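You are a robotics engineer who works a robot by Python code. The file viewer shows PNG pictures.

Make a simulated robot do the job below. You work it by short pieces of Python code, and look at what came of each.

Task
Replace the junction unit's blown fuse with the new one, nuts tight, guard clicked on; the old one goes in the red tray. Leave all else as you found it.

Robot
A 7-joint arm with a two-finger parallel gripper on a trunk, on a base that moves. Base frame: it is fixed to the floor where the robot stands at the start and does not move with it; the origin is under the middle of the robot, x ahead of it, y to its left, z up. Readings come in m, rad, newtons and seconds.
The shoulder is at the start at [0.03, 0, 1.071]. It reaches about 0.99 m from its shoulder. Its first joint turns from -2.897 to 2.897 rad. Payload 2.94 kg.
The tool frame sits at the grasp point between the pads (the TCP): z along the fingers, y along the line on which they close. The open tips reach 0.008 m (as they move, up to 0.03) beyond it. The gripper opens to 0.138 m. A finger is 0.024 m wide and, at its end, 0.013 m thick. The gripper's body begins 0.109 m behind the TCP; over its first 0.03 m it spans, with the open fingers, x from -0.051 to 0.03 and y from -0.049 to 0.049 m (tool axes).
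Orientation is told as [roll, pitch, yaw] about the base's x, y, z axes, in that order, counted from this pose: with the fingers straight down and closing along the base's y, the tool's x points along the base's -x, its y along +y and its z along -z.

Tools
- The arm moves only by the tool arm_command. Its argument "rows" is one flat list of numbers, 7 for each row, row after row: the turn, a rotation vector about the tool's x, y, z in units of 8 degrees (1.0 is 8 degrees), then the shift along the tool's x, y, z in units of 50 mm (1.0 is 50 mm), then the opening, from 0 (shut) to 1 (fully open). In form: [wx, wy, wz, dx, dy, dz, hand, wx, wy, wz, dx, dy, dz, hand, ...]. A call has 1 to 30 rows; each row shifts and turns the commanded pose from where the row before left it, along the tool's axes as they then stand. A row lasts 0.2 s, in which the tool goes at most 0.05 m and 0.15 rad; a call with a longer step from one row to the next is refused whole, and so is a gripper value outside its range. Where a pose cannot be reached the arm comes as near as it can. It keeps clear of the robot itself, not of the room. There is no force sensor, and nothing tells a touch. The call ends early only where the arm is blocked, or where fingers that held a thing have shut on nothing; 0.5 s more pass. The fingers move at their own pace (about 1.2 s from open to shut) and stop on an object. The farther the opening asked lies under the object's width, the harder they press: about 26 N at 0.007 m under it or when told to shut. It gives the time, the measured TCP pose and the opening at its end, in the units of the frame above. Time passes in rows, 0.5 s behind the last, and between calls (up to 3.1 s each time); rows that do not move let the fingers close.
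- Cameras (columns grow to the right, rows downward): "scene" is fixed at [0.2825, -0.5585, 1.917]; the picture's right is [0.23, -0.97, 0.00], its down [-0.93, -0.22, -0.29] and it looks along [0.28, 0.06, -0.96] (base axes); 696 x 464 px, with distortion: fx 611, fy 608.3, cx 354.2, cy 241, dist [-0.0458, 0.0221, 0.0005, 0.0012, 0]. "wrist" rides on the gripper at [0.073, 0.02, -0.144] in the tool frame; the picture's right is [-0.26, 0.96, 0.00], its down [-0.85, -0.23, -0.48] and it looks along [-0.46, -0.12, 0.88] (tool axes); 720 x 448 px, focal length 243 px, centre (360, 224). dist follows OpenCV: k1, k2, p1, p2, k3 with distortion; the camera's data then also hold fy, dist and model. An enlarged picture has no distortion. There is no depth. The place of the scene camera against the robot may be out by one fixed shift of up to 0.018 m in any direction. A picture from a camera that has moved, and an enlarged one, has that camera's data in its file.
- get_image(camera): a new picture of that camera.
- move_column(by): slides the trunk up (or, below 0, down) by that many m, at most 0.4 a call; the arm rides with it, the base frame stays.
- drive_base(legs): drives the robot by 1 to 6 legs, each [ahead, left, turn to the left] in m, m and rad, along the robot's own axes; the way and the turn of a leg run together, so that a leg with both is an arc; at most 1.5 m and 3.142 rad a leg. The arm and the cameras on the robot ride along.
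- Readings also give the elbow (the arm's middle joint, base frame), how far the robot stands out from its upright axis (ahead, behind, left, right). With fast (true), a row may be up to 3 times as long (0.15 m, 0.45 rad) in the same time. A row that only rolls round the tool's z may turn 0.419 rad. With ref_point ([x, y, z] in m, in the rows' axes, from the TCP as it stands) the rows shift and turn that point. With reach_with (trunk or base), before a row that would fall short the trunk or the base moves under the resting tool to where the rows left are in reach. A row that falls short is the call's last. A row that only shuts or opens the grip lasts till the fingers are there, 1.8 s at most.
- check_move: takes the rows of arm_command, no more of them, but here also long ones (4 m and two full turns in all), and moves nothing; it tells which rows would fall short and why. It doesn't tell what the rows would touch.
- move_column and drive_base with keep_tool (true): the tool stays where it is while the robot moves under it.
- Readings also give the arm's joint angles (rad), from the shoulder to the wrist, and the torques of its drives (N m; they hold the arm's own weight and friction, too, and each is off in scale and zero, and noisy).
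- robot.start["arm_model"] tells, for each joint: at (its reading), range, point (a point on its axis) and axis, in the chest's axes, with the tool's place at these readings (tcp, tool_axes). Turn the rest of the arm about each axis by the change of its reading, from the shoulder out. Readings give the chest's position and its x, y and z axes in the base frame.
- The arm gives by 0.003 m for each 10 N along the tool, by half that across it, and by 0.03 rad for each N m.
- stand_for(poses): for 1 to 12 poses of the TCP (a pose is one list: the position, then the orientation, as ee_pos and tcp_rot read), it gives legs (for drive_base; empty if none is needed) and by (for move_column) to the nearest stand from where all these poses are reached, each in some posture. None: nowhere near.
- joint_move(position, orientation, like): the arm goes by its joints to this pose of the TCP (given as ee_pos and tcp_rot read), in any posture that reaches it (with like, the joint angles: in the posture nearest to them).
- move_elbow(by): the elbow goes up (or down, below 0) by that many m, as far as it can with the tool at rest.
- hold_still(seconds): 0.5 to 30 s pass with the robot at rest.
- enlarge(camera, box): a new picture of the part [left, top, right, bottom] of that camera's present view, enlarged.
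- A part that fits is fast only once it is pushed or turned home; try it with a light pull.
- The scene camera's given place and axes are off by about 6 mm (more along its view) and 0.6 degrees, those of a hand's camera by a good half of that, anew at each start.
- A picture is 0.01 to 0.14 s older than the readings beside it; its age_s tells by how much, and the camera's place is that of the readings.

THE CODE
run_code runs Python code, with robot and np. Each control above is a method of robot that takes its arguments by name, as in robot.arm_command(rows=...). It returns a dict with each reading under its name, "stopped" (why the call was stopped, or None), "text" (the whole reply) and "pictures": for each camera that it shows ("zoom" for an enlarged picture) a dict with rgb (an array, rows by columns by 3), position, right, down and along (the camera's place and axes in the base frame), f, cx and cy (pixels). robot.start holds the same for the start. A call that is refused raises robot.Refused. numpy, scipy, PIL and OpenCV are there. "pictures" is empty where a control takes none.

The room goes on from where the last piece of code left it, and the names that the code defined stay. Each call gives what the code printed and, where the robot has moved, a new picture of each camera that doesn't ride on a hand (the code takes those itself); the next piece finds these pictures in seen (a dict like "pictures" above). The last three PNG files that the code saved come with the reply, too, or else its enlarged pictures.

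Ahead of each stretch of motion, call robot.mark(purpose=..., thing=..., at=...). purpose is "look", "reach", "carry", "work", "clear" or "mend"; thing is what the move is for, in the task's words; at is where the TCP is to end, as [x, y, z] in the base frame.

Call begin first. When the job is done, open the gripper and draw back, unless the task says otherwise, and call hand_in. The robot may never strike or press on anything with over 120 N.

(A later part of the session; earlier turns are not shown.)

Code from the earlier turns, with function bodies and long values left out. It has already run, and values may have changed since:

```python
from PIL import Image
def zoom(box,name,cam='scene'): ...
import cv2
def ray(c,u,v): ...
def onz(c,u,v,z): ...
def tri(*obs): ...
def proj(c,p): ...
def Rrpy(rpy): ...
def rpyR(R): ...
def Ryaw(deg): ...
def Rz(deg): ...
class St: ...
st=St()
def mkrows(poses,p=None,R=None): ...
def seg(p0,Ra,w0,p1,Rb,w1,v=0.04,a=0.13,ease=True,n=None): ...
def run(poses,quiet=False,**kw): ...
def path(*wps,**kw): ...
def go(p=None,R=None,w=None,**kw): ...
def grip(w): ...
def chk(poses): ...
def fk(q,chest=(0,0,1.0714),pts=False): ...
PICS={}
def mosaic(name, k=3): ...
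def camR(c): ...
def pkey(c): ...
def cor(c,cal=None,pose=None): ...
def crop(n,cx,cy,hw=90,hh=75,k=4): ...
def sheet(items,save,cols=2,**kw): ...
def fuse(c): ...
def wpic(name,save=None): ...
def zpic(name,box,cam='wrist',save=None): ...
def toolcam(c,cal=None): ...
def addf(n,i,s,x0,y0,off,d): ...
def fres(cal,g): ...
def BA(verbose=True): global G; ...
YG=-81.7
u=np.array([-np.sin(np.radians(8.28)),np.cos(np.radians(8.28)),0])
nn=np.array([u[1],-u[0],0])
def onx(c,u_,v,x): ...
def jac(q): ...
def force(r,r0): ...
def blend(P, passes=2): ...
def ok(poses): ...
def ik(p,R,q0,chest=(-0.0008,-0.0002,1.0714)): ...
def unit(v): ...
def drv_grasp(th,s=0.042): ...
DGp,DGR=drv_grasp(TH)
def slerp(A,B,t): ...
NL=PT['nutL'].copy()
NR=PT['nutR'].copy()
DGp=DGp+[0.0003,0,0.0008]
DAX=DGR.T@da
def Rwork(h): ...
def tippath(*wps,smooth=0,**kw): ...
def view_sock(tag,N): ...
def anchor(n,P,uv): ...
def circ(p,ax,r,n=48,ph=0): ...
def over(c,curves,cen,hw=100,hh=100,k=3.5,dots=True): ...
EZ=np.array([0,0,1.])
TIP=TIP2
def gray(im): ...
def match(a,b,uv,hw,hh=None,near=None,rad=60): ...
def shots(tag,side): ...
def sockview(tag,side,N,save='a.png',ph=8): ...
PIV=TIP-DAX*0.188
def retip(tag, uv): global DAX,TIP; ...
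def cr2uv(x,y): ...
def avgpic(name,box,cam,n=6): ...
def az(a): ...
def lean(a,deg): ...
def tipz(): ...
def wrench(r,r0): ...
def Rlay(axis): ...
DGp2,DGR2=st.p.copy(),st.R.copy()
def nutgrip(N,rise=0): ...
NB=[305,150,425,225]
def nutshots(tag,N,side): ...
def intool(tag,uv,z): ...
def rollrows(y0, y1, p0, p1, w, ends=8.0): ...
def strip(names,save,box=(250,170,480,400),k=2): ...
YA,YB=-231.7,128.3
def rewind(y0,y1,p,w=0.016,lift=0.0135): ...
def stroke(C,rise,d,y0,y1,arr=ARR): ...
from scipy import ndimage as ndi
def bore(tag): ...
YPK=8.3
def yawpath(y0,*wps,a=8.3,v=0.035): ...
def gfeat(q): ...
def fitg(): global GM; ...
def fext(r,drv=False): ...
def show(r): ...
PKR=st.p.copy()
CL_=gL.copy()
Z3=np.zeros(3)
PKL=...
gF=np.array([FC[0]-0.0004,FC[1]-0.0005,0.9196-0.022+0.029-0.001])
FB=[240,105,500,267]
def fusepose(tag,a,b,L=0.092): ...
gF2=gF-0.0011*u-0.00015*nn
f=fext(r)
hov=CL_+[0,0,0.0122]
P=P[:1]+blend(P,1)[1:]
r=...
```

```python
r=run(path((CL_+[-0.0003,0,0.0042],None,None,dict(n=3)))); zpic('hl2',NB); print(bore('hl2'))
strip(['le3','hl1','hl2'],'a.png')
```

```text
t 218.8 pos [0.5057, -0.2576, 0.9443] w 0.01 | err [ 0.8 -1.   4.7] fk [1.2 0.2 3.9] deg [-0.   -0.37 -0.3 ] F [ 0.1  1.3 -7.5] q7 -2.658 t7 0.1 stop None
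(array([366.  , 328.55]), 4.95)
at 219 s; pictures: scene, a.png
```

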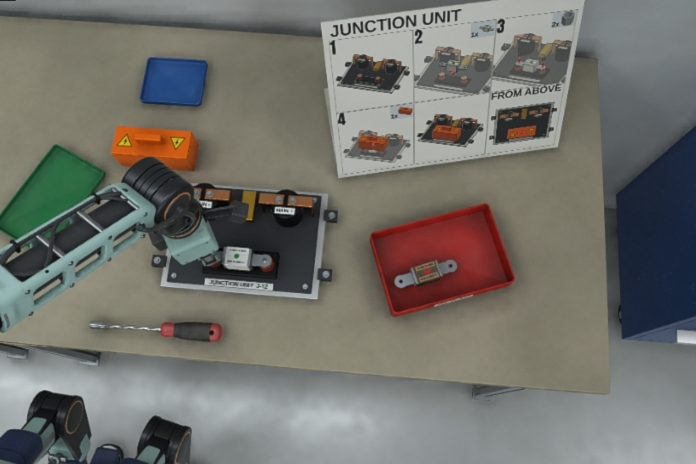

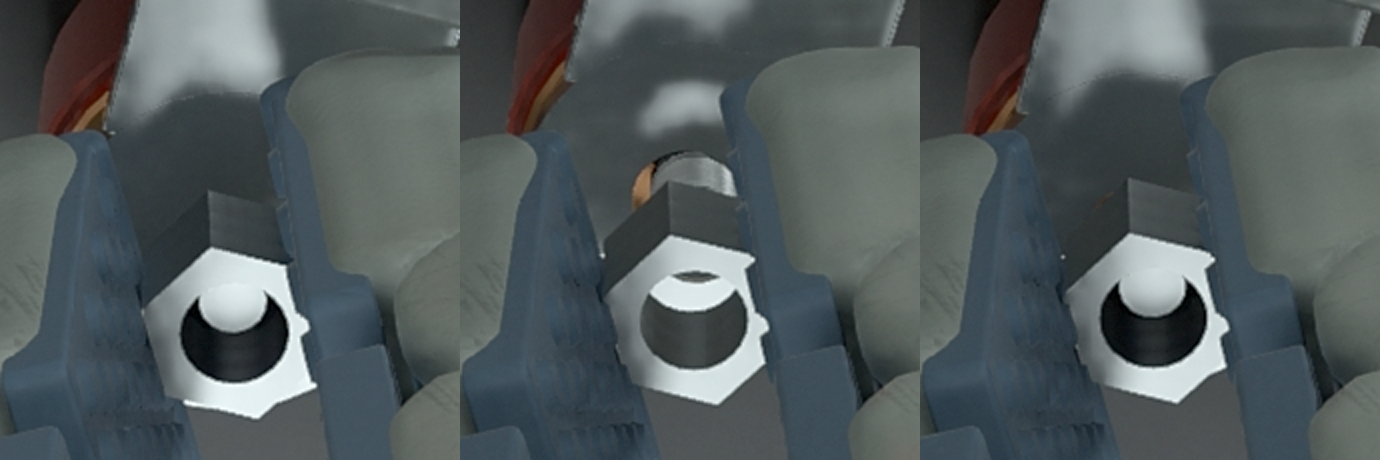

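```python
robot.mark(purpose='work',thing='left nut',at=CL_.tolist())
CW=np.array([-0.0002,-0.0004,-0.0002])
r=run(rollrows(YB,YA,st.p,CL_+CW+[0,0,0.0044],0.0)); zpic('te0',NB); b=bore('te0'); print(b)
names=['te0']; on=[]; rise=0.0037
if b and b[1]<4.35:
    last=b[1]
    for i in range(1,4):
        r=run(rewind(YA,YB,CL_+CW+[0,0,rise])); zpic('to%d'%i,NB); on.append('to%d'%i); b=bore('to%d'%i); print('open',b)
        if r['stopped'] or abs(fext(r)[2])>4 or (b is not None and np.linalg.norm(b[0]-[366,333])>14): break
        r=run(stroke(CL_+CW,rise,-0.001,YB,YA,arr=Z3)); rise-=0.001
        zpic('te%d'%i,NB); names.append('te%d'%i); b=bore('te%d'%i); print('end',b)
        if r['stopped'] or not 0.008<r['width']<0.0108 or b is None or abs(last-b[1]-1)>0.4: break
        last=b[1]
strip(names[-3:],'a.png'); print(rise)
if on: strip(on[-3:],'b.png')
```

```text
t 222.6 pos [0.5061, -0.2565, 0.9438] w 0.01 | err [1.1 0.5 4.2] fk [ 1.  -0.3  2.3] deg [ 0.23 -0.48  0.21] F [ 0.2  0.1 -4.4] q7 2.974 t7 0.08 stop None
(array([366.25, 328.05]), -1.55)
t 227.5 pos [0.507, -0.2569, 0.9406] w 0.016 | err [2.  0.1 1.7] fk [0.6 0.3 1. ] deg [ 0.09  0.07 -0.24] F [ 0.3 -0.2 -0.1] q7 -2.669 t7 0.06 stop None
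open (array([364.75, 335.55]), 4.21)
t 231.9 pos [0.5062, -0.256, 0.94] w 0.0098 | err [1.2 1.  2.1] fk [0.6 0.  1.2] deg [ 0.25 -0.32 -0.47] F [ 0.8 -0.2  0.9] q7 2.972 t7 0.07 stop None
end (array([365.75, 333.55]), -1.48)
0.0027
at 232 s; pictures: scene, a.png, b.png
```

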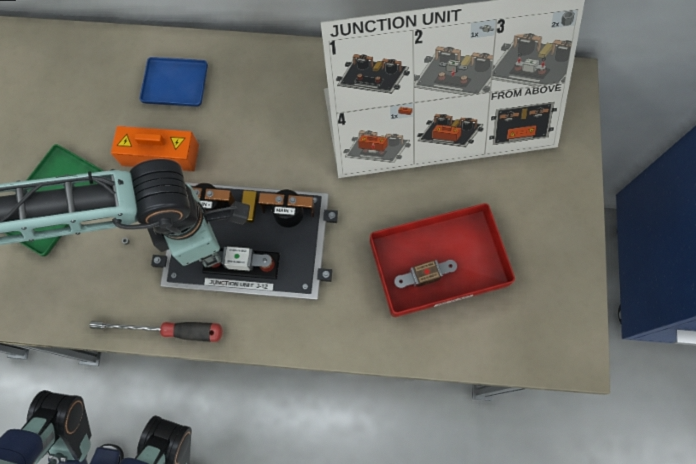

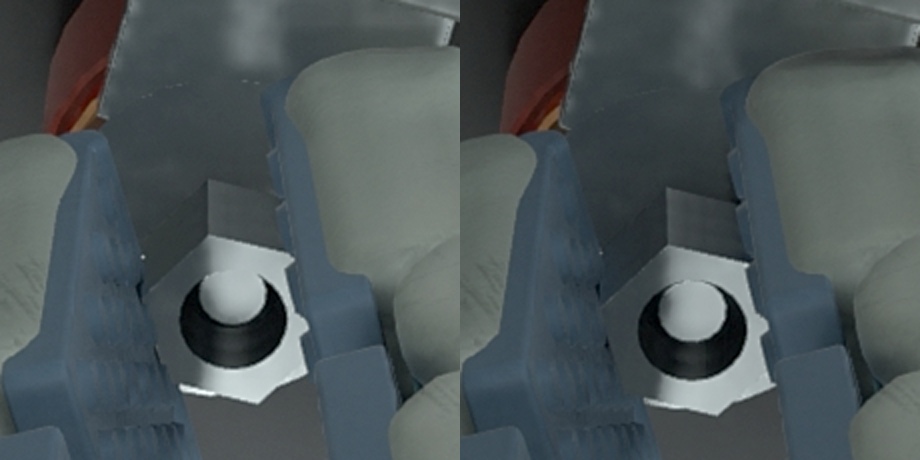

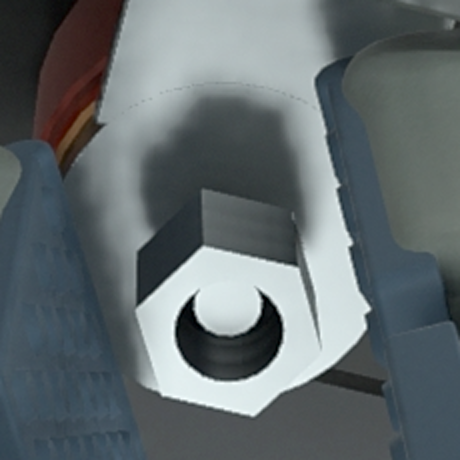

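```python
def bore(tag):
    g=cv2.resize(gray(PICS[tag]['rgb'])[280:390,315:415],None,fx=4,fy=4,interpolation=cv2.INTER_CUBIC)
    hi,lo=np.percentile(g[120:360,110:300],85),np.percentile(g[120:360,110:300],8)
    for fr in (0.5,0.4,0.3,0.22,0.15,0.1):
        m0=ndi.binary_opening(g<lo+fr*(hi-lo),iterations=2); lab,n=ndi.label(m0); best=None
        for i,sl in enumerate(ndi.find_objects(lab)):
            w_=(sl[1].stop-sl[1].start)/4
            if 46<w_<62 and sl[0].start>0 and sl[0].stop<g.shape[0] and sl[1].start>0 and sl[1].stop<g.shape[1]: best=(i+1,sl)
        if best: break
    if best is None: return None
    i,sl=best; cx=(sl[1].start+sl[1].stop)//2; d=np.gradient(ndi.gaussian_filter1d(g[:,cx-8:cx+9].mean(1),1.5)); e=sl[0].stop
    b=e-16+np.argmax(d[e-16:e+16]); a=b-140+np.argmin(d[b-140:b-20])
    return np.array([315+cx/4,280+b/4-25.2]),round(float(((b-a)/4-9.3)/3.3),2)
print([bore(n) for n in ['n2w','e0','e1','e2','e3','hl2','te0','to1','te1']])
names=[];on=[]; last=bore('te1')[1]
for i in range(2,5):
    r=run(rewind(YA,YB,CL_+CW+[0,0,rise])); zpic('to%d'%i,NB); on.append('to%d'%i); b=bore('to%d'%i); print('open',b)
    if r['stopped'] or abs(fext(r)[2])>4 or (b is not None and np.linalg.norm(b[0]-[366,333])>14): break
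    r=run(stroke(CL_+CW,rise,-0.001,YB,YA if i<4 else -171.7,arr=Z3)); rise-=0.001
    zpic('te%d'%i,NB); names.append('te%d'%i); b=bore('te%d'%i); print('end',b)
    if r['stopped'] or not 0.008<r['width']<0.0108 or b is None or abs(last-b[1]-1)>0.45: break
    last=b[1]
strip(names[-3:],'a.png'); print(rise)
```

```text
[(array([362. , 339.3]), 0.36), (array([366.5 , 337.55]), 1.88), (array([365.5 , 333.05]), 2.94), (array([365.75, 335.3 ]), 3.92), (array([365.5, 332.3]), 5.06), (array([366.  , 328.55]), 4.98), (array([366.25, 329.3 ]), 4.0), (array([364.75, 335.55]), 4.23), (array([365.75, 335.3 ]), 3.32)]
t 236.6 pos [0.5063, -0.2558, 0.9405] w 0.0164 | err [1.3 1.2 2.6] fk [0.9 1.  1.6] deg [ 0.4  -0.05 -0.24] F [ 0.4  0.1 -1.2] q7 -2.681 t7 0.06 stop None
open (array([367.5, 331.3]), 3.09)
t 241.3 pos [0.5058, -0.2568, 0.9394] w 0.01 | err [0.8 0.2 2.5] fk [0.1 0.5 1.3] deg [ 0.07 -0.09 -0.24] F [ 1.5  0.4 -0.4] q7 2.962 t7 0.12 stop None
end (array([365. , 331.3]), 2.11)
t 246.1 pos [0.5061, -0.257, 0.9394] w 0.0161 | err [1.1 0.  2.5] fk [1.  0.4 2. ] deg [0.09 0.07 0.04] F [ 0.4  0.1 -0.9] q7 -2.691 t7 0.08 stop None
open (array([367.25, 333.3 ]), 2.03)
t 250.6 pos [0.5055, -0.2572, 0.9367] w 0.0097 | err [ 0.5 -0.2  0.8] fk [ 0.3 -0.4  1.5] deg [ 0.21  0.02 -0.13] F [ 0.8 -0.1  0.6] q7 2.957 t7 0.04 stop None
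end (array([365.75, 333.3 ]), 1.12)
t 255.5 pos [0.5054, -0.2572, 0.9364] w 0.0164 | err [ 0.4 -0.2  0.5] fk [0.9 0.8 2.1] deg [ 0.08 -0.01 -0.13] F [ 0.3 -0.1 -0.8] q7 -2.698 t7 0.08 stop None
open (array([365.5, 334.3]), 1.12)
t 259.4 pos [0.5057, -0.2563, 0.9367] w 0.0098 | err [0.7 0.7 1.8] fk [0.5 1.1 1.8] deg [ 0.37 -0.18  0.04] F [ 0.6 -0.3 -0.2] q7 1.983 t7 -0.01 stop None
end (array([365.75, 334.55]), 0.14)
-0.0002999999999999999
at 259 s; pictures: scene, a.png
```

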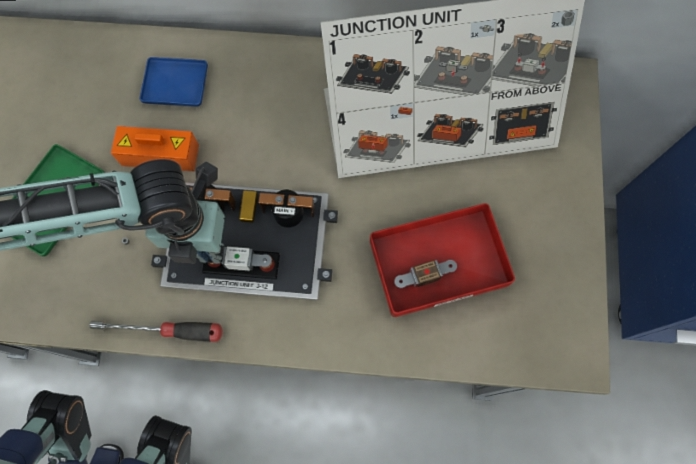

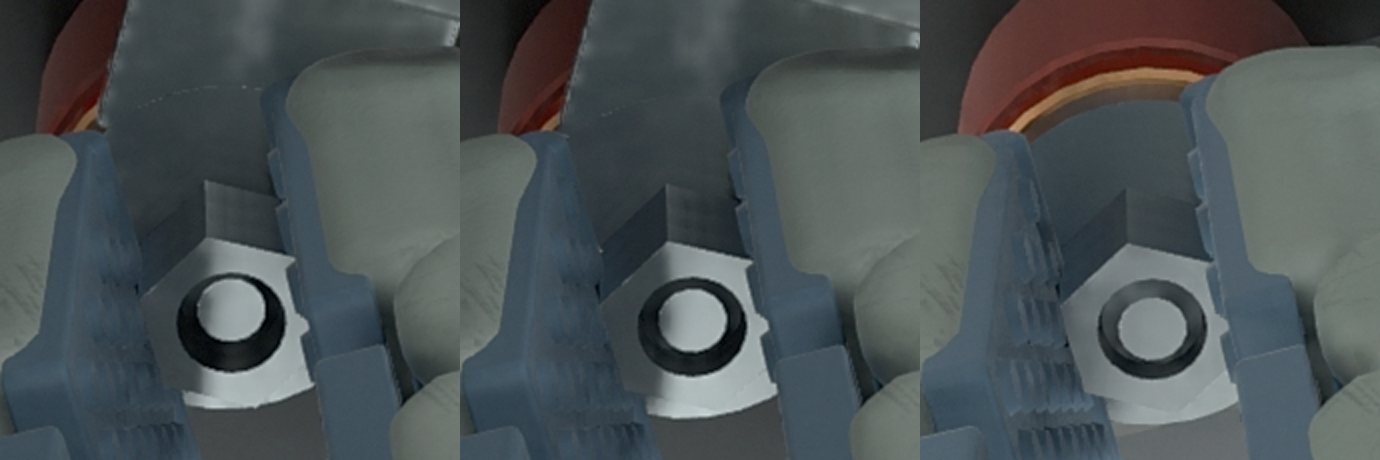

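```python
names=[]
for y in (-201.7,-221.7,-233.7,-243.7):
    y0=np.degrees(rpyR(st.R)[2]); y0=y0-360 if y0>0 else y0
    r=run([(st.p,Ryaw((y0+y)/2),0.0),(st.p,Ryaw(y),0.0)]); n='ts%d'%len(names); zpic(n,NB); names.append(n)
    if r['width']>0.0104 or abs(r['joint torques'][6]-0.03)>0.16: break
strip(names[-3:],'a.png'); print(r['text'])
```

```text
t 260.3 pos [0.5057, -0.2563, 0.9366] w 0.0098 | err [0.7 0.7 1.7] fk [0.7 0.5 1.5] deg [ 0.29 -0.05 -0.39] F [0.3 0.3 0.1] q7 2.47 t7 0.03 stop None
t 261.0 pos [0.5057, -0.2564, 0.9365] w 0.0098 | err [0.7 0.6 1.6] fk [0.7 0.3 1.2] deg [ 0.33 -0.14 -0.1 ] F [0.1 0.3 0.2] q7 2.784 t7 0.08 stop None
t 261.7 pos [0.5056, -0.2564, 0.9365] w 0.0098 | err [0.6 0.6 1.6] fk [0.7 0.4 0.8] deg [ 0.28 -0.29 -0.13] F [ 0.9 -0.6 -0.5] q7 2.967 t7 0.04 stop None
t 262.5 pos [0.5057, -0.2563, 0.9366] w 0.0098 | err [0.7 0.7 1.7] fk [0.9 0.5 2.6] deg [0.1  0.05 0.07] F [ 0.5 -0.4  0.8] q7 3.011 t7 0.13 stop None
clock: 262.5
ee_pos: [0.5057, -0.2563, 0.9366]
tcp_rot: [0.0, -0.002, 2.031]
width: 0.0098
joint angles: [-0.29, 1.211, -1.557, 1.534, 1.211, 1.573, 3.011]
joint torques: [0.16, -16.74, -9.58, -3.33, 0.03, -0.18, 0.13]
elbow: [0.3655, 0.0623, 1.1964]
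joints allow a turn about the tool's z of: [0.0, -6.283]
trunk travel left (down, up): [-0.291, 0.162]
robot x, y, heading: [-0.0032, -0.0018, -0.001]
stands out: [0.562, 0.283, 0.283, 0.352]
chest position: [0.0004, 0.0002, 1.0698]
chest axes: [[1.0, 0.0, 0.0001], [0.0, 1.0, 0.0], [-0.0001, 0.0, 1.0]]
at 262 s; pictures: scene, a.png
```

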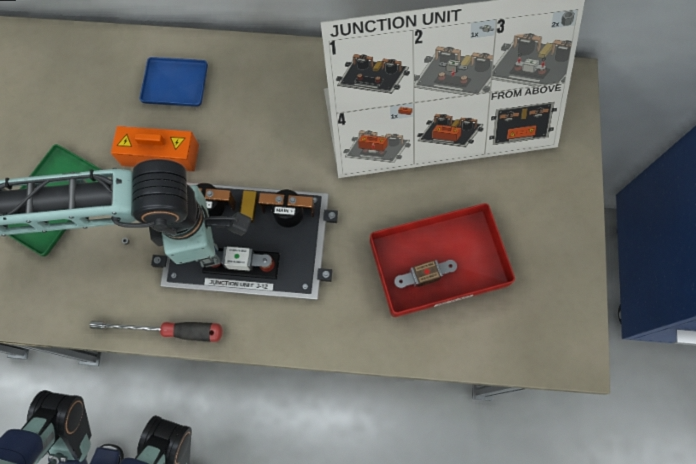

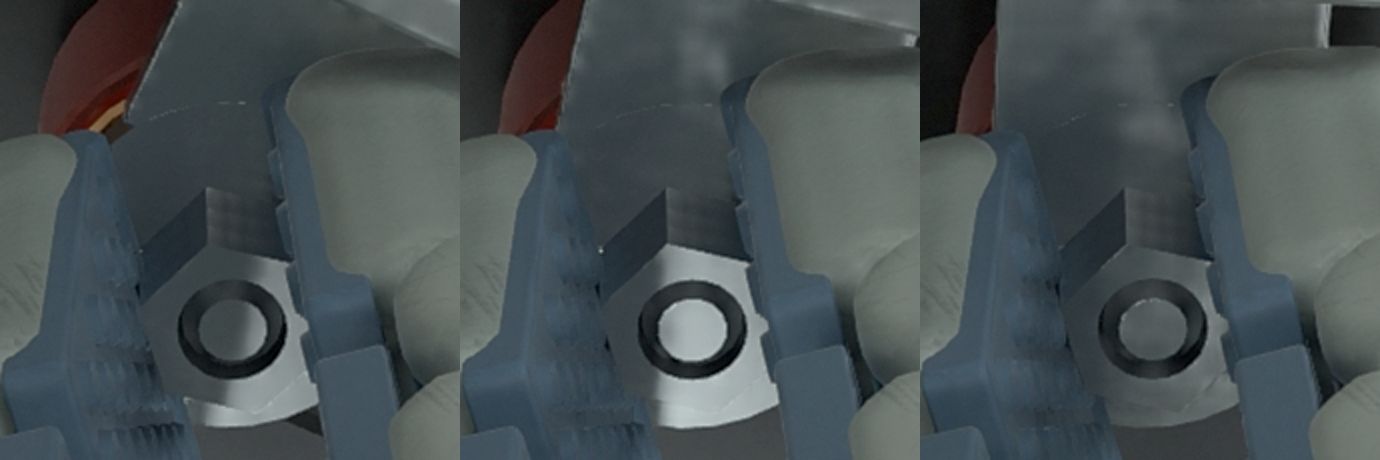

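```python
robot.mark(purpose='clear',thing='left nut',at=(st.p+[0,0,0.02]).tolist())
grip(0.017); zpic('Lrel',NB)
robot.mark(purpose='reach',thing='right nut',at=PKR.tolist())
pk=PKR+[-0.0012,-0.0001,-0.0008]
P=yawpath(-243.7,(st.p+[0,0,0.016],-243.7,None,1),(st.p+[0,0.003,0.023],-235,None,1),(st.p+[0,0.01,0.025],-222,0.022,1),(pk+[0,-0.006,0.05],YPK-18,0.022,11),(pk+[0,0,0.032],YPK-6,0.022,1),(pk+[0,0,0.018],YPK,0.022,1),(pk+[0,0,0.007],YPK,0.022,1),(pk,YPK,0.022,1))
if ok(P):
    r=run(P,fast=True); zpic('pR2',NB,save='a.png'); zpic('s_f2',[195,228,290,291],'scene','b.png')
```

```text
t 263.0 pos [0.5059, -0.2563, 0.9367] w 0.0163 | err [0.9 0.7 1.8] fk [1.1 1.1 1.9] deg [0.1  0.05 0.07] F [ 0.1 -0.1  0.5] q7 3.011 t7 0.06 stop None
t 267.1 pos [0.5052, -0.0842, 0.8921] w 0.0212 | err [1.4 0.9 1.7] fk [1.3 1.5 2.2] deg [-0.04 -0.12 -0.11] F [ 0.4  0.  -1.5] q7 -0.859 t7 0.02 stop None
at 267 s; pictures: scene, a.png, b.png
```

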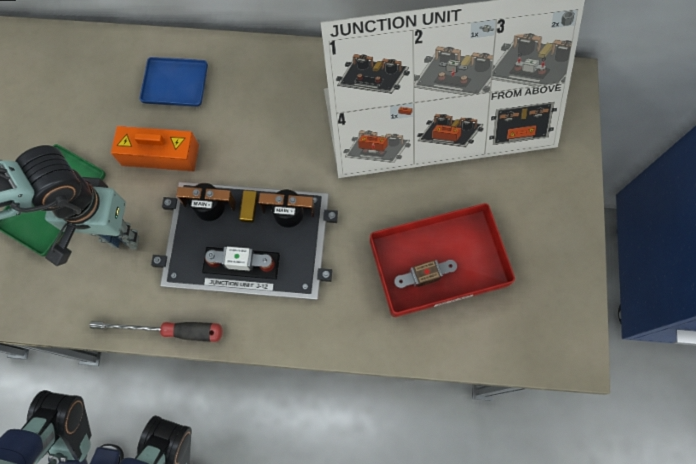

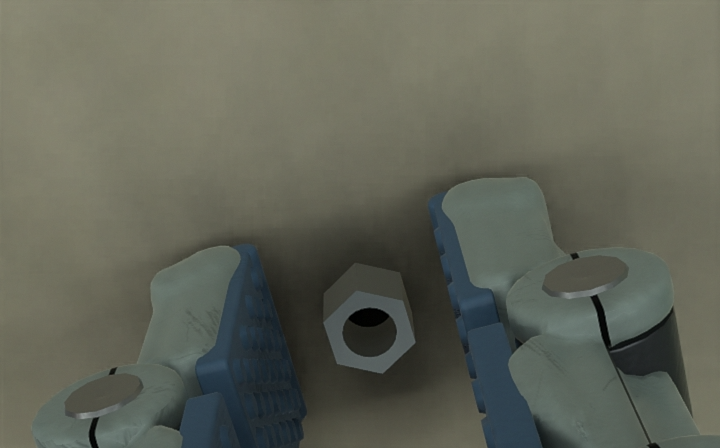

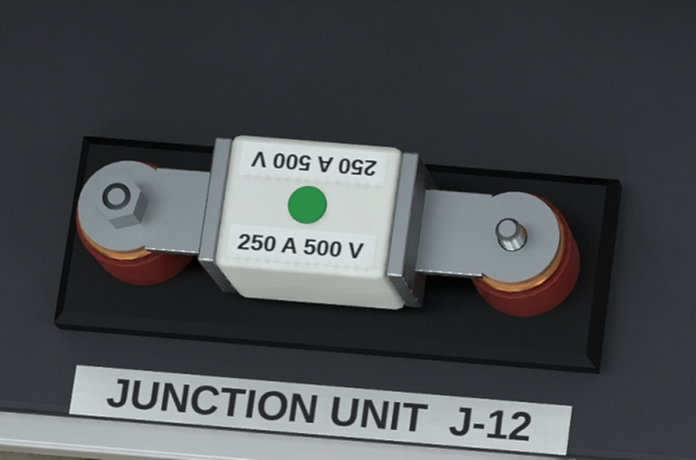

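```python
grip(0.0); zpic('hr0',NB)
CR2=np.array([NR[0]-0.0006,NR[1]-0.0007,CL_[2]])
robot.mark(purpose='carry',thing='right nut',at=(CR2+[0,0,0.005]).tolist())
hov=CR2+[0,0,0.0118]
P=yawpath(YPK,(st.p+[0,0,0.012],YPK+4,None,1),(st.p+[0.0,-0.03,0.066],YPK+28,None,3),([0.508,-0.2,0.972],YPK+72,None,6),(hov+[-0.001,0.008,0.02],YB-8,None,5),(hov+[0,0,0.006],YB,None,1),(hov,YB,None,1))
P=P[:1]+blend(P,1)[1:]
if ok(P):
    r=run(P); zpic('hr1',NB)
    strip(['hl1','hr0','hr1'],'a.png'); print(PICS['hr1']['tp']-NR)
```

```text
t 267.6 pos [0.5052, -0.0843, 0.892] w 0.0098 | err [1.4 0.8 1.6] fk [1.5 0.2 2.2] deg [-0.04 -0.12 -0.16] F [-0.   0.1 -0.3] q7 -0.859 t7 0.03 stop None
t 271.5 pos [0.5191, -0.348, 0.9477] w 0.0098 | err [ 1.  -0.1  0.5] fk [1.  0.9 2. ] deg [-0.11 -0.23 -0.42] F [-0.2  0.4 -0.1] q7 -3.005 t7 0.02 stop None
[0.0004 0.0002 0.0315]
at 271 s; pictures: scene, a.png
```

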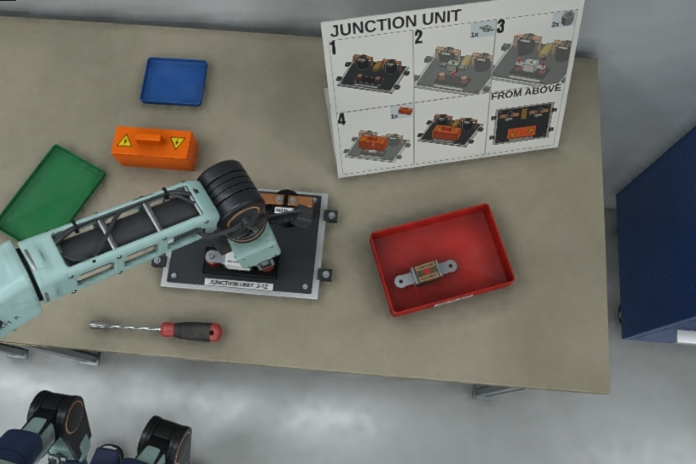

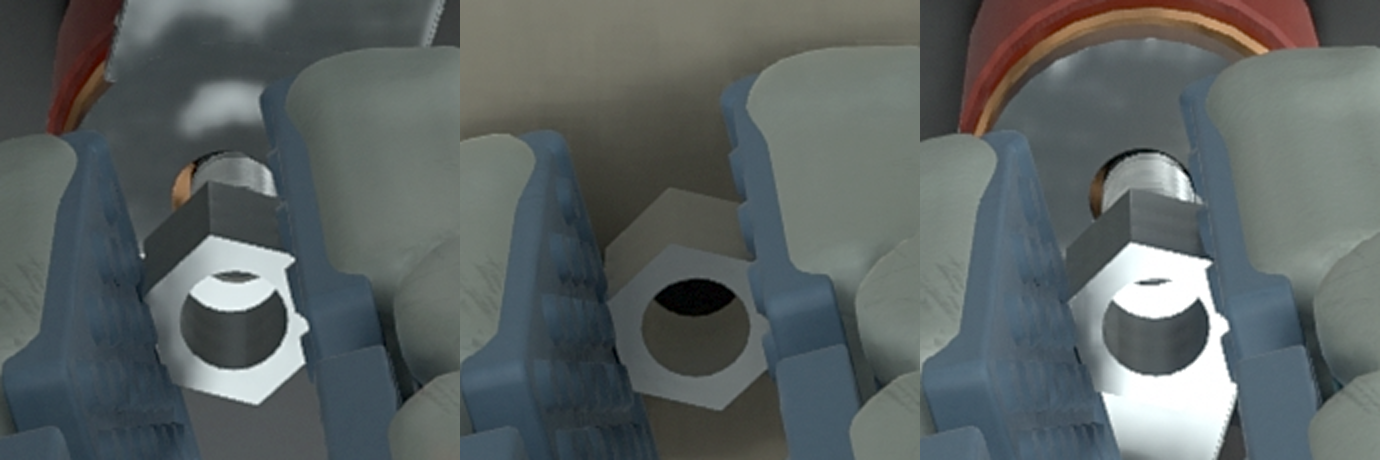

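```python
dd=st.R@[0.0004,-0.0004,0]
r=run(path((st.p+dd+[0,0,-0.001],None,None,dict(n=1)),(CR2+dd+[0,0,0.0042],None,None,dict(n=3,ease=False)))); zpic('hr2',NB); b=bore('hr2'); print(b)
names=['hr2']
if b and 4.5<b[1]<5.4 and fext(r)[2]>-12:
    robot.mark(purpose='work',thing='right nut',at=CR2.tolist())
    CR3=CR2+[0.0001,-0.0002,-0.0002]; last=b[1]
    r=run(rollrows(YB,YA,st.p,CR3+[0,0,0.0039],0.0)); zpic('ue0',NB); b=bore('ue0'); print(b); names.append('ue0'); rise=0.0037
    if b and abs(last-b[1]-1)<0.45:
        last=b[1]
        for i in range(1,5):
            r=run(rewind(YA,YB,CR3+[0,0,rise])); zpic('uo%d'%i,NB); b=bore('uo%d'%i); print('open',b)
            if r['stopped'] or abs(fext(r)[2])>4 or (b is not None and np.linalg.norm(b[0]-[366,333])>14): break
            r=run(stroke(CR3,rise,-0.001,YB,YA,arr=Z3)); rise-=0.001
            zpic('ue%d'%i,NB); names.append('ue%d'%i); b=bore('ue%d'%i); print('end',b)
            if r['stopped'] or not 0.008<r['width']<0.0108 or b is None or abs(last-b[1]-1)>0.45: break
            last=b[1]
strip(names[-3:],'a.png'); print(rise)
```

```text
t 272.5 pos [0.5192, -0.3484, 0.9433] w 0.0098 | err [ 0.6 -0.4  3.7] fk [ 1.4 -0.6  4.7] deg [-0.16 -0.35 -0.47] F [-0.9  1.8 -6.7] q7 -2.944 t7 0.04 stop None
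(array([367.75, 331.55]), 4.91)
t 276.2 pos [0.5198, -0.3481, 0.943] w 0.0098 | err [ 1.6 -0.   3.9] fk [1.9 0.2 3.7] deg [ 0.16 -0.02 -0.01] F [-1.9  2.4 -5.8] q7 2.864 t7 0.03 stop None
(array([367.75, 332.55]), 4.08)
t 281.1 pos [0.5191, -0.3482, 0.94] w 0.0166 | err [ 0.9 -0.1  1.1] fk [ 1.1 -0.2  0.9] deg [ 0.28 -0.07 -0.13] F [-0.2 -0.  -0.3] q7 -2.957 t7 0.06 stop None
open (array([366.25, 340.55]), 4.15)
t 285.3 pos [0.5191, -0.3466, 0.9386] w 0.0098 | err [0.9 1.5 0.7] fk [ 0.6 -0.2  1.1] deg [ 0.11 -0.14 -0.3 ] F [-0.  -0.2  0.8] q7 2.862 t7 0.02 stop None
end (array([366.75, 338.55]), 3.24)
t 290.1 pos [0.5186, -0.3477, 0.938] w 0.0165 | err [0.4 0.4 0.1] fk [ 0.3  0.6 -0.1] deg [0.3  0.09 0.04] F [ 0.4  0.  -0.4] q7 -2.934 t7 0.06 stop None
open (array([362.  , 331.55]), 3.09)
t 294.3 pos [0.5195, -0.3487, 0.9375] w 0.0101 | err [ 1.3 -0.6  0.6] fk [1.  0.7 1.6] deg [ 0.21  0.02 -0.3 ] F [ 1.1 -0.2  0.3] q7 2.878 t7 0.08 stop None
end (array([366.25, 336.3 ]), 2.18)
t 299.1 pos [0.5194, -0.3486, 0.9377] w 0.0165 | err [ 1.2 -0.5  0.8] fk [0.1 0.4 1.4] deg [ 0.32 -0.04 -0.19] F [ 0.2  0.  -0.2] q7 -2.925 t7 0.08 stop None
open (array([366.75, 334.55]), 2.11)
t 303.7 pos [0.5193, -0.3472, 0.937] w 0.0099 | err [1.1 0.9 1.1] fk [0.5 0.8 0.6] deg [ 0.25 -0.32 -0.42] F [ 1.2 -0.7  1.1] q7 2.869 t7 0.01 stop None
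end (array([365.5, 333.8]), 1.12)
t 308.5 pos [0.5196, -0.3472, 0.9372] w 0.0164 | err [1.4 0.9 1.3] fk [0.9 0.4 2.2] deg [ 0.05 -0.25 -0.19] F [ 0.5 -0.2 -0.9] q7 -2.934 t7 0.06 stop None
open (array([367.75, 334.3 ]), 1.05)
t 313.0 pos [0.5194, -0.3465, 0.9351] w 0.0099 | err [1.2 1.6 0.2] fk [0.9 0.3 2.3] deg [ 0.12 -0.34 -0.19] F [0.8 0.5 1.3] q7 2.869 t7 0.08 stop None
end (array([366. , 335.3]), -0.55)
-0.0002999999999999999
at 313 s; pictures: scene, a.png
```

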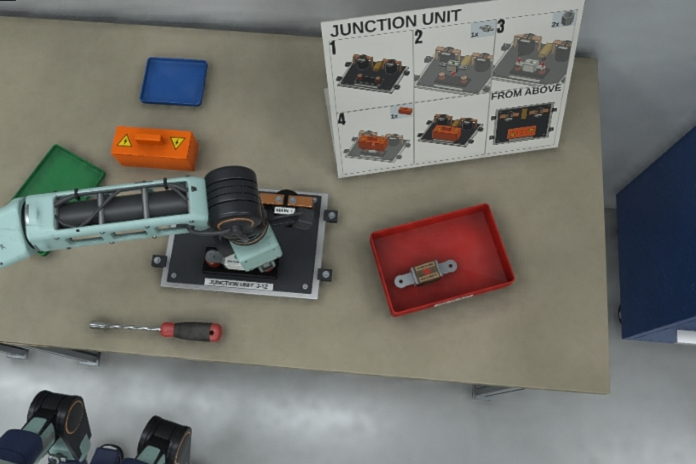

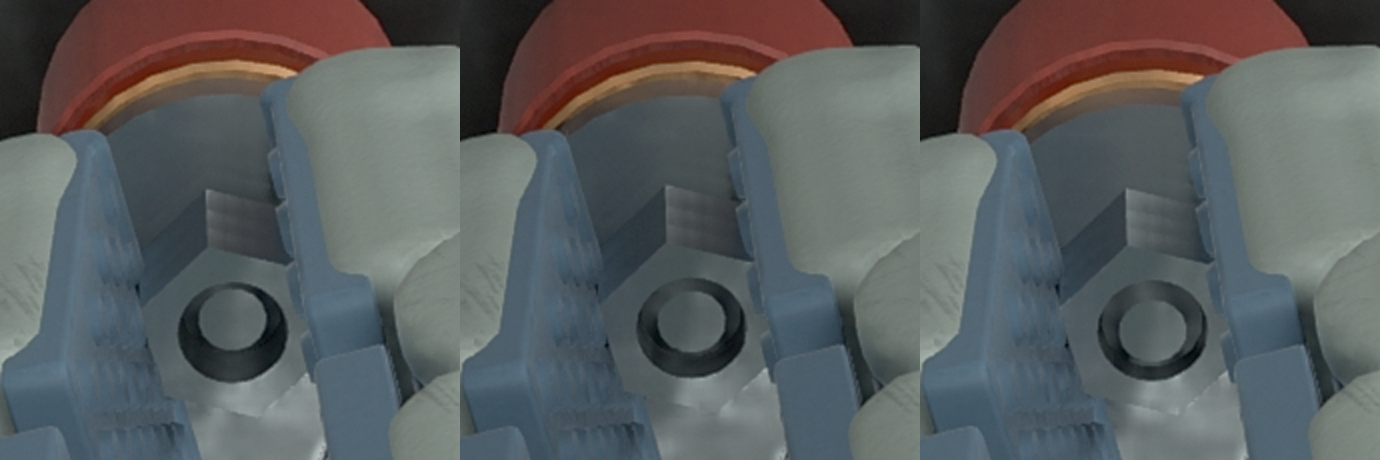

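```python
robot.mark(purpose='clear',thing='right nut',at=(st.p+[0,0,0.02]).tolist())
grip(0.0165); zpic('Rrel',NB); zpic('s_drv2',[85,285,235,385],'scene',save='b.png')
for uv,hw in (((70,188),45),((400,205),50),((600,215),55)): 
    d,q=match('s_drv','s_drv2',uv,hw,near=uv); print(d,q,onz(cor('s_drv2'),*(uv+d),0.875)-onz(cor('s_drv'),*uv,0.875))
print(DGp2,DGp,np.degrees(rpyR(DGR2)),np.degrees(rpyR(DGR)))
DG3=np.array([0.3815,-0.2750,0.8900])
robot.mark(purpose='reach',thing='nut driver',at=DG3.tolist())
rp=np.degrees(rpyR(DGR)); p0=st.p.copy()
P=[(p0+[0,0,0.016],st.R,st.w),(p0+[-0.002,0,0.024],Ryaw(YA+8),0.02)]
n=10; a=P[-1][0]; b=DG3+[0.003,0,0.05]
for t in np.arange(1,n+1)/n:
    s_=np.sin(t*np.pi/2)
    P.append((a+(b-a)*t+[0,0,0.015*np.sin(np.pi*t)],Rrpy(np.radians([0,rp[1]*t,YA+8+(rp[2]-YA-8)*s_])),0.02+0.038*min(1,t*1.5)))
P+=[(DG3+[0,0,0.035],DGR,0.058)]
print(np.abs(np.array(mkrows(P))).max(0))
if ok(P):
    r=run(P,fast=True); zpic('d3',[215,60,535,259],save='a.png')
```

```text
t 313.5 pos [0.5195, -0.3465, 0.9351] w 0.0164 | err [1.3 1.6 0.2] fk [0.8 0.5 2.3] deg [ 0.05 -0.25 -0.19] F [ 0.3 -0.2  0.4] q7 2.871 t7 -0.01 stop None
[-9.7278 -4.3551] 0.915440559387207 [0.0007 0.0042 0.    ]
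[-10.696   -1.6237] 0.9781635999679565 [-0.0003  0.0041  0.    ]
[-10.9719   0.6142] 0.9910181760787964 [-0.0012  0.004   0.    ]
[ 0.3811 -0.2748  0.89  ] [ 0.3822 -0.2783  0.89  ] [ -0.009   54.8115 -79.9989] [ -0.      55.4305 -80.1069]
[0.9284 0.6928 2.8057 0.2926 0.3008 0.32   0.4203]
t 316.6 pos [0.3825, -0.2742, 0.9262] w 0.0583 | err [1.  0.8 1.2] fk [0.4 1.6 1.3] deg [ 0.24 -0.19  0.02] F [-0.3  0.1 -0.4] q7 0.267 t7 0.05 stop None
at 317 s; pictures: scene, b.png, a.png
```

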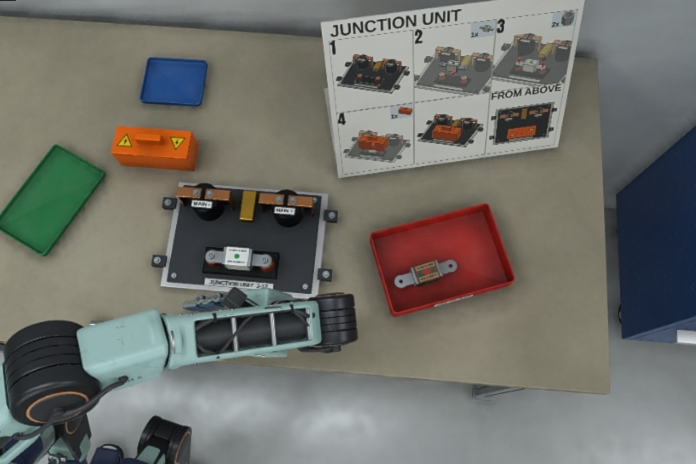

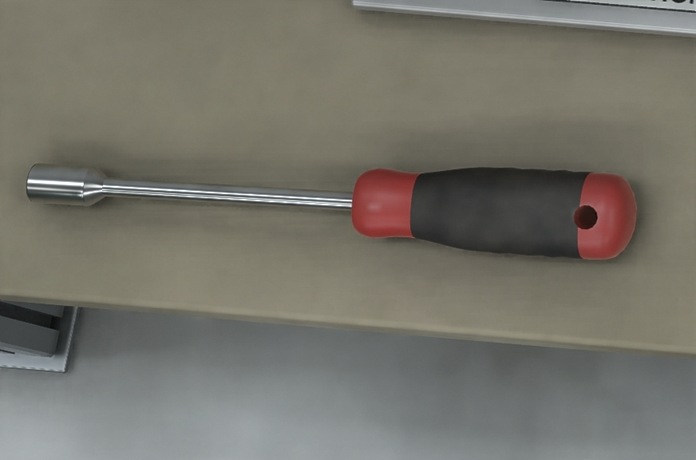

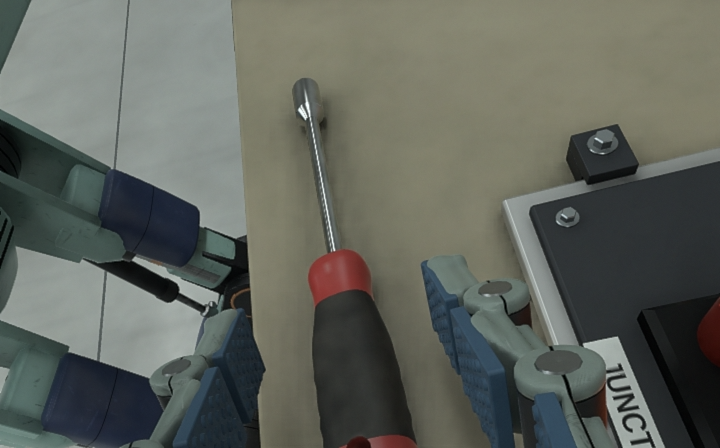

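```python
go(DG3+[-0.0005,0,-0.0004],Rz(-0.4)@DGR,0.046,v=0.018)
r=grip(0.0); zpic('d4',[215,60,535,259],save='c.png')
uv=proj(toolcam('m6_lo'),TIP); zpic('d4w',[uv[0]-60,uv[1]-32,uv[0]+60,uv[1]+42])
DG4,DGR4=st.p.copy(),st.R.copy()
HL=-14.5; AL=HL+110; Rl=lean(AL,3)@Rwork(HL+6)
t0=st.p+st.R@TIP
P=tippath((t0+[0.003,-0.003,0.025],slerp(st.R,Rl,0.02),dict(n=2)),(NL+[-0.02,0.02,0.045],slerp(st.R,Rl,0.9)),(NL+[-0.0008,-0.001,0.012],Rl,dict(n=3)),ease=False,smooth=1,a=0.13)
if 0.032<r['width']<0.035 and ok(P):
    robot.mark(purpose='carry',thing='nut driver',at=P[-1][0].tolist())
    run(P); view_sock('t1',NL); print(ok(tippath((NL+[0,0,-0.007],Rwork(HL)),(None,Rwork(-115)))))
```

```text
t 317.3 pos [0.3831, -0.2742, 0.8898] w 0.0462 | err [2.1 0.8 0.2] fk [ 0.6 -0.1  0.5] deg [ 0.35 -0.14  0.01] F [-0.1 -0.1 -0.2] q7 0.248 t7 0.0 stop None
t 318.2 pos [0.3814, -0.2752, 0.891] w 0.0336 | err [ 0.4 -0.2  1.4] fk [0.6 0.5 1.4] deg [ 0.06 -0.15 -0.06] F [0.1 0.2 0.1] q7 0.248 t7 0.07 stop None
t 322.5 pos [0.4905, -0.2462, 1.1279] w 0.0336 | err [ 0.3 -0.9  0.4] fk [ 0.8 -1.   1.4] deg [0.3  0.03 0.19] F [ 0.3 -0.1 -0.4] q7 -0.639 t7 0.12 stop None
pred tip w [360. 194.] nut w [357.12   154.9864] tip s [344.2466 255.1104] nut s [353.2337 265.1547]
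True
at 322 s; pictures: scene, c.png, a.png, b.png
```

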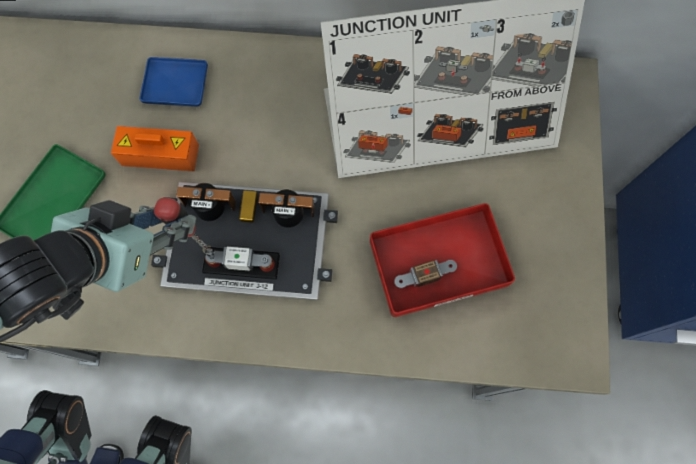

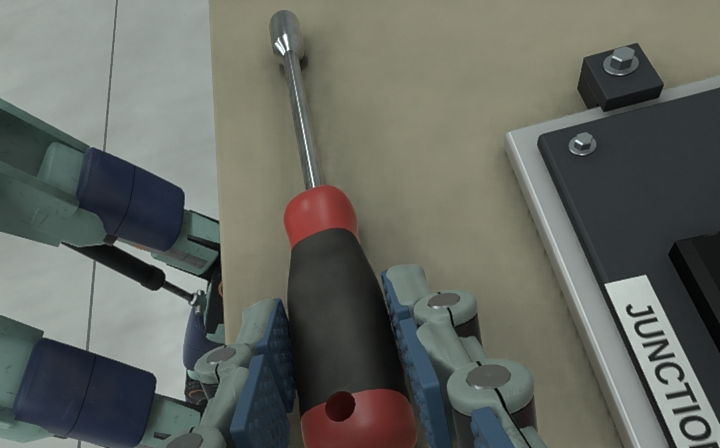

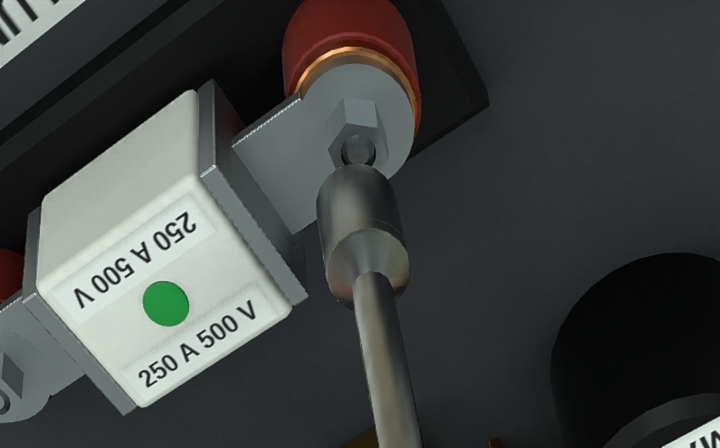

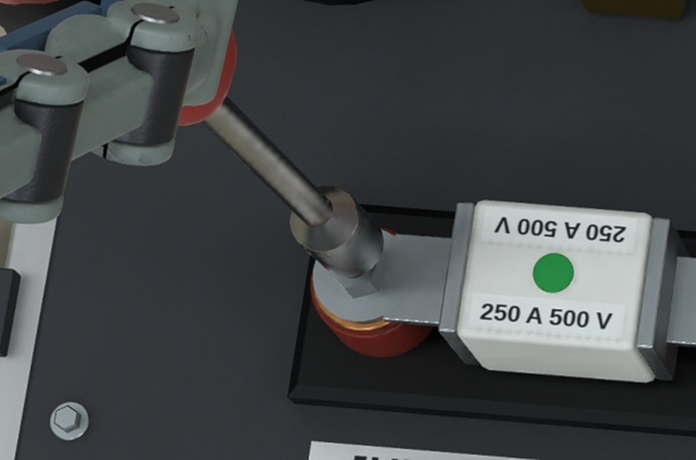

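```python
def fittip(tag,N,nw,tw,ns,ts,save='c.png',ph=8):
    cw=anchor(tag+'w',N,nw); cs=anchor(tag+'s',N,ns); tp,e=tri((cw,*tw),(cs,*ts)); print('tip-nut',(tp-N)*1e3,e)
    up=-st.R@DAX
    cu=[circ(tp,up,0.0073),circ(tp+up*0.0205,up,0.0073),circ(N,EZ,0.00577,6,ph),circ(N-[0,0,0.009],EZ,0.00577,6,ph),[tp,tp+up*0.12]]
    Image.fromarray(np.hstack([over(cw,cu,(360,195),115,115,3),over(cs,cu,(335,235),115,115,3)])).save(save)
    tc=toolcam(tag+'w'); Rw=np.c_[cw['right'],cw['down'],cw['along']]; Rt=np.c_[tc['right'],tc['down'],tc['along']]
    return tp,tc['position']+Rt@Rw.T@(tp-cw['position'])
tp,T2=fittip('t1',NL,(358,152),(356,207),(353.4,264.3),(350,245),ph=56.3); print(TIP,T2)
PIV=PIV+DAX*((T2-TIP)@DAX); TIP=T2; DAX=unit(TIP-PIV); off=tp-(st.p+st.R@TIP); print(off)
A=az(AL); Rl=lean(AL,3)@Rwork(HL+6); c0=NL-[off[0],off[1],0]
robot.mark(purpose='reach',thing='left nut',at=(NL-Rl@TIP).tolist())
r1=run(tippath((c0+0.0008*A+[0,0,0.0015],Rl,dict(n=2)))); sockview('t2','L',NL)
```

```text
tip-nut [ 1.2469 -2.0646 13.9628] [0.00018355671766843518, 0.000183556717668381]
[0.0966 0.0011 0.1762] [ 0.095  -0.0003  0.1754]
[0.0013 0.0004 0.0003]
t 323.2 pos [0.4899, -0.246, 1.1166] w 0.0336 | err [ 0.3 -2.   1. ] fk [ 0.3 -1.9  2.2] deg [ 0.34 -0.09  0.06] F [ 0.4 -0.3 -0.1] q7 -0.654 t7 0.07 stop None
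scene: tip-nut on axis [-0.9  0.6  8.3] q 0.81 | reading tip-nut [-0.7  0.3  2.4] cmd [-1.4  0.4  1.5]
at 323 s; pictures: scene, c.png, a.png
```

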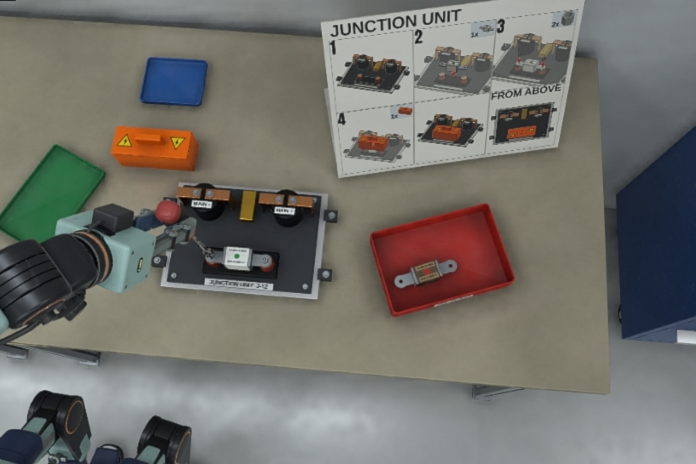

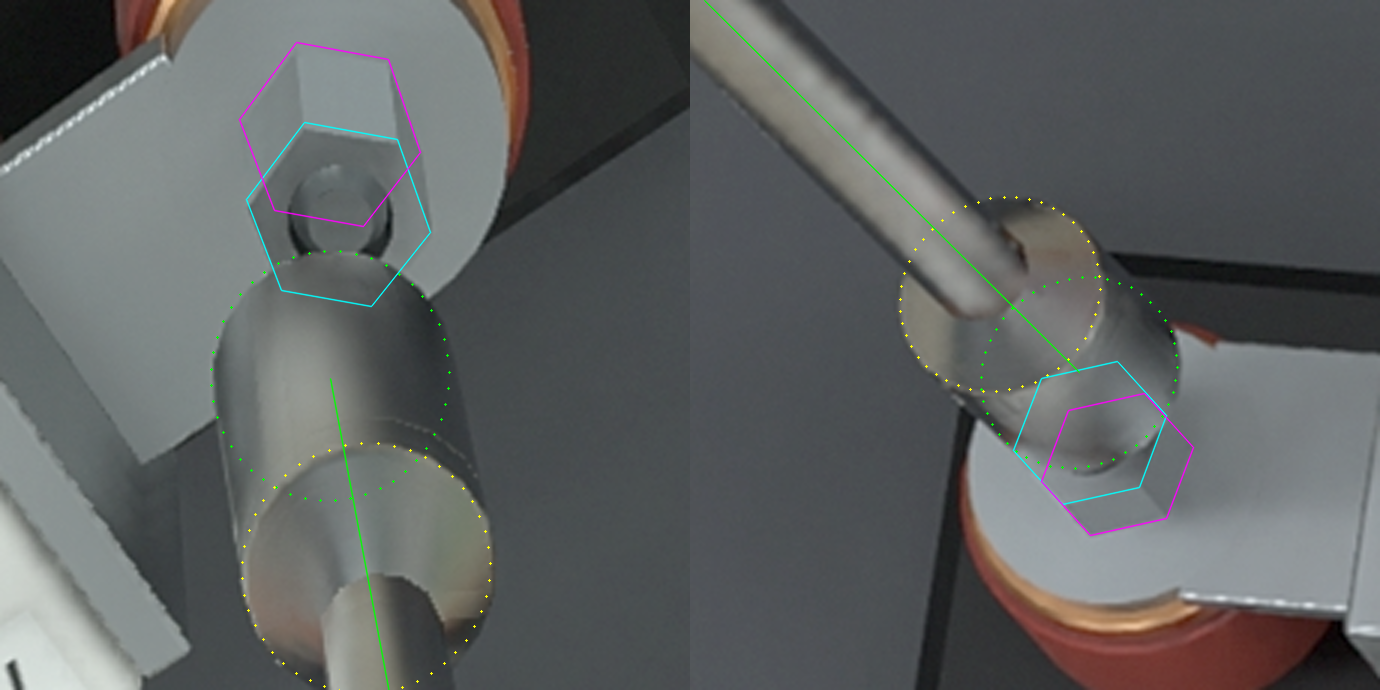

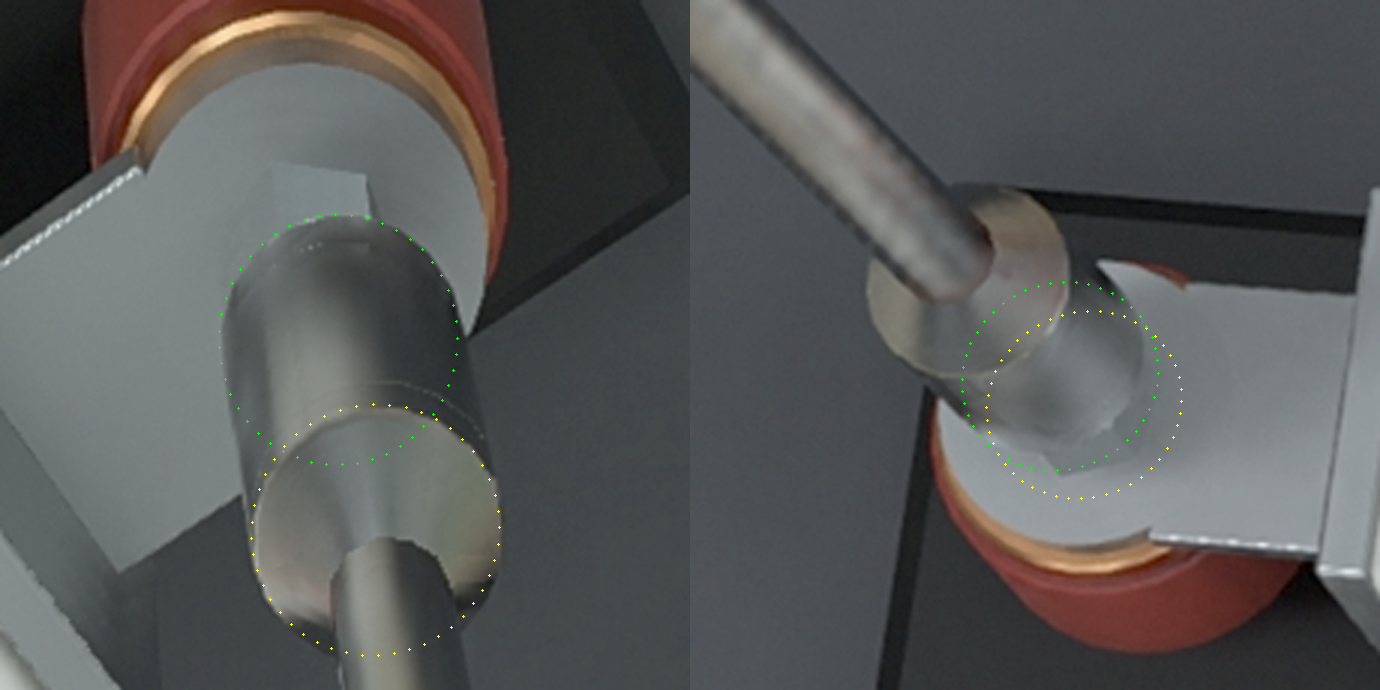

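```python
c0=c0+[-0.0004,-0.0003,0]
def engage(c0,Hm,Aa):
    A=az(Aa)
    return run(tippath((c0+0.0009*A+[0,0,-0.0016],lean(Aa,3)@Rwork(Hm+6),dict(n=1)),(c0-0.001*A+[0,0,-0.002],lean(Aa,3)@Rwork(Hm+4),dict(n=2)),(c0-0.0008*A+[0,0,-0.0027],lean(Aa,2.5)@Rwork(Hm-2.5),dict(n=3,ease=False))))
robot.mark(purpose='work',thing='left nut',at=(NL+[0,0,-0.007]-Rwork(HL)@TIP).tolist())
r=engage(c0,HL,AL); sockview('t3','L',NL)
```

```text
t 324.7 pos [0.4902, -0.2458, 1.1158] w 0.0336 | err [ 0.3 -0.2  4.4] fk [ 1.5 -0.5  5.9] deg [ 0.27 -0.58  0.16] F [ 1.3 -1.8 -8.6] q7 -0.393 t7 -0.01 stop None
scene: tip-nut on axis [-0.2  0.1  5.4] q 0.8 | reading tip-nut [ 0.7 -0.3  2.3] cmd [-1.6 -1.5 -2.7]
at 325 s; pictures: scene, a.png
```

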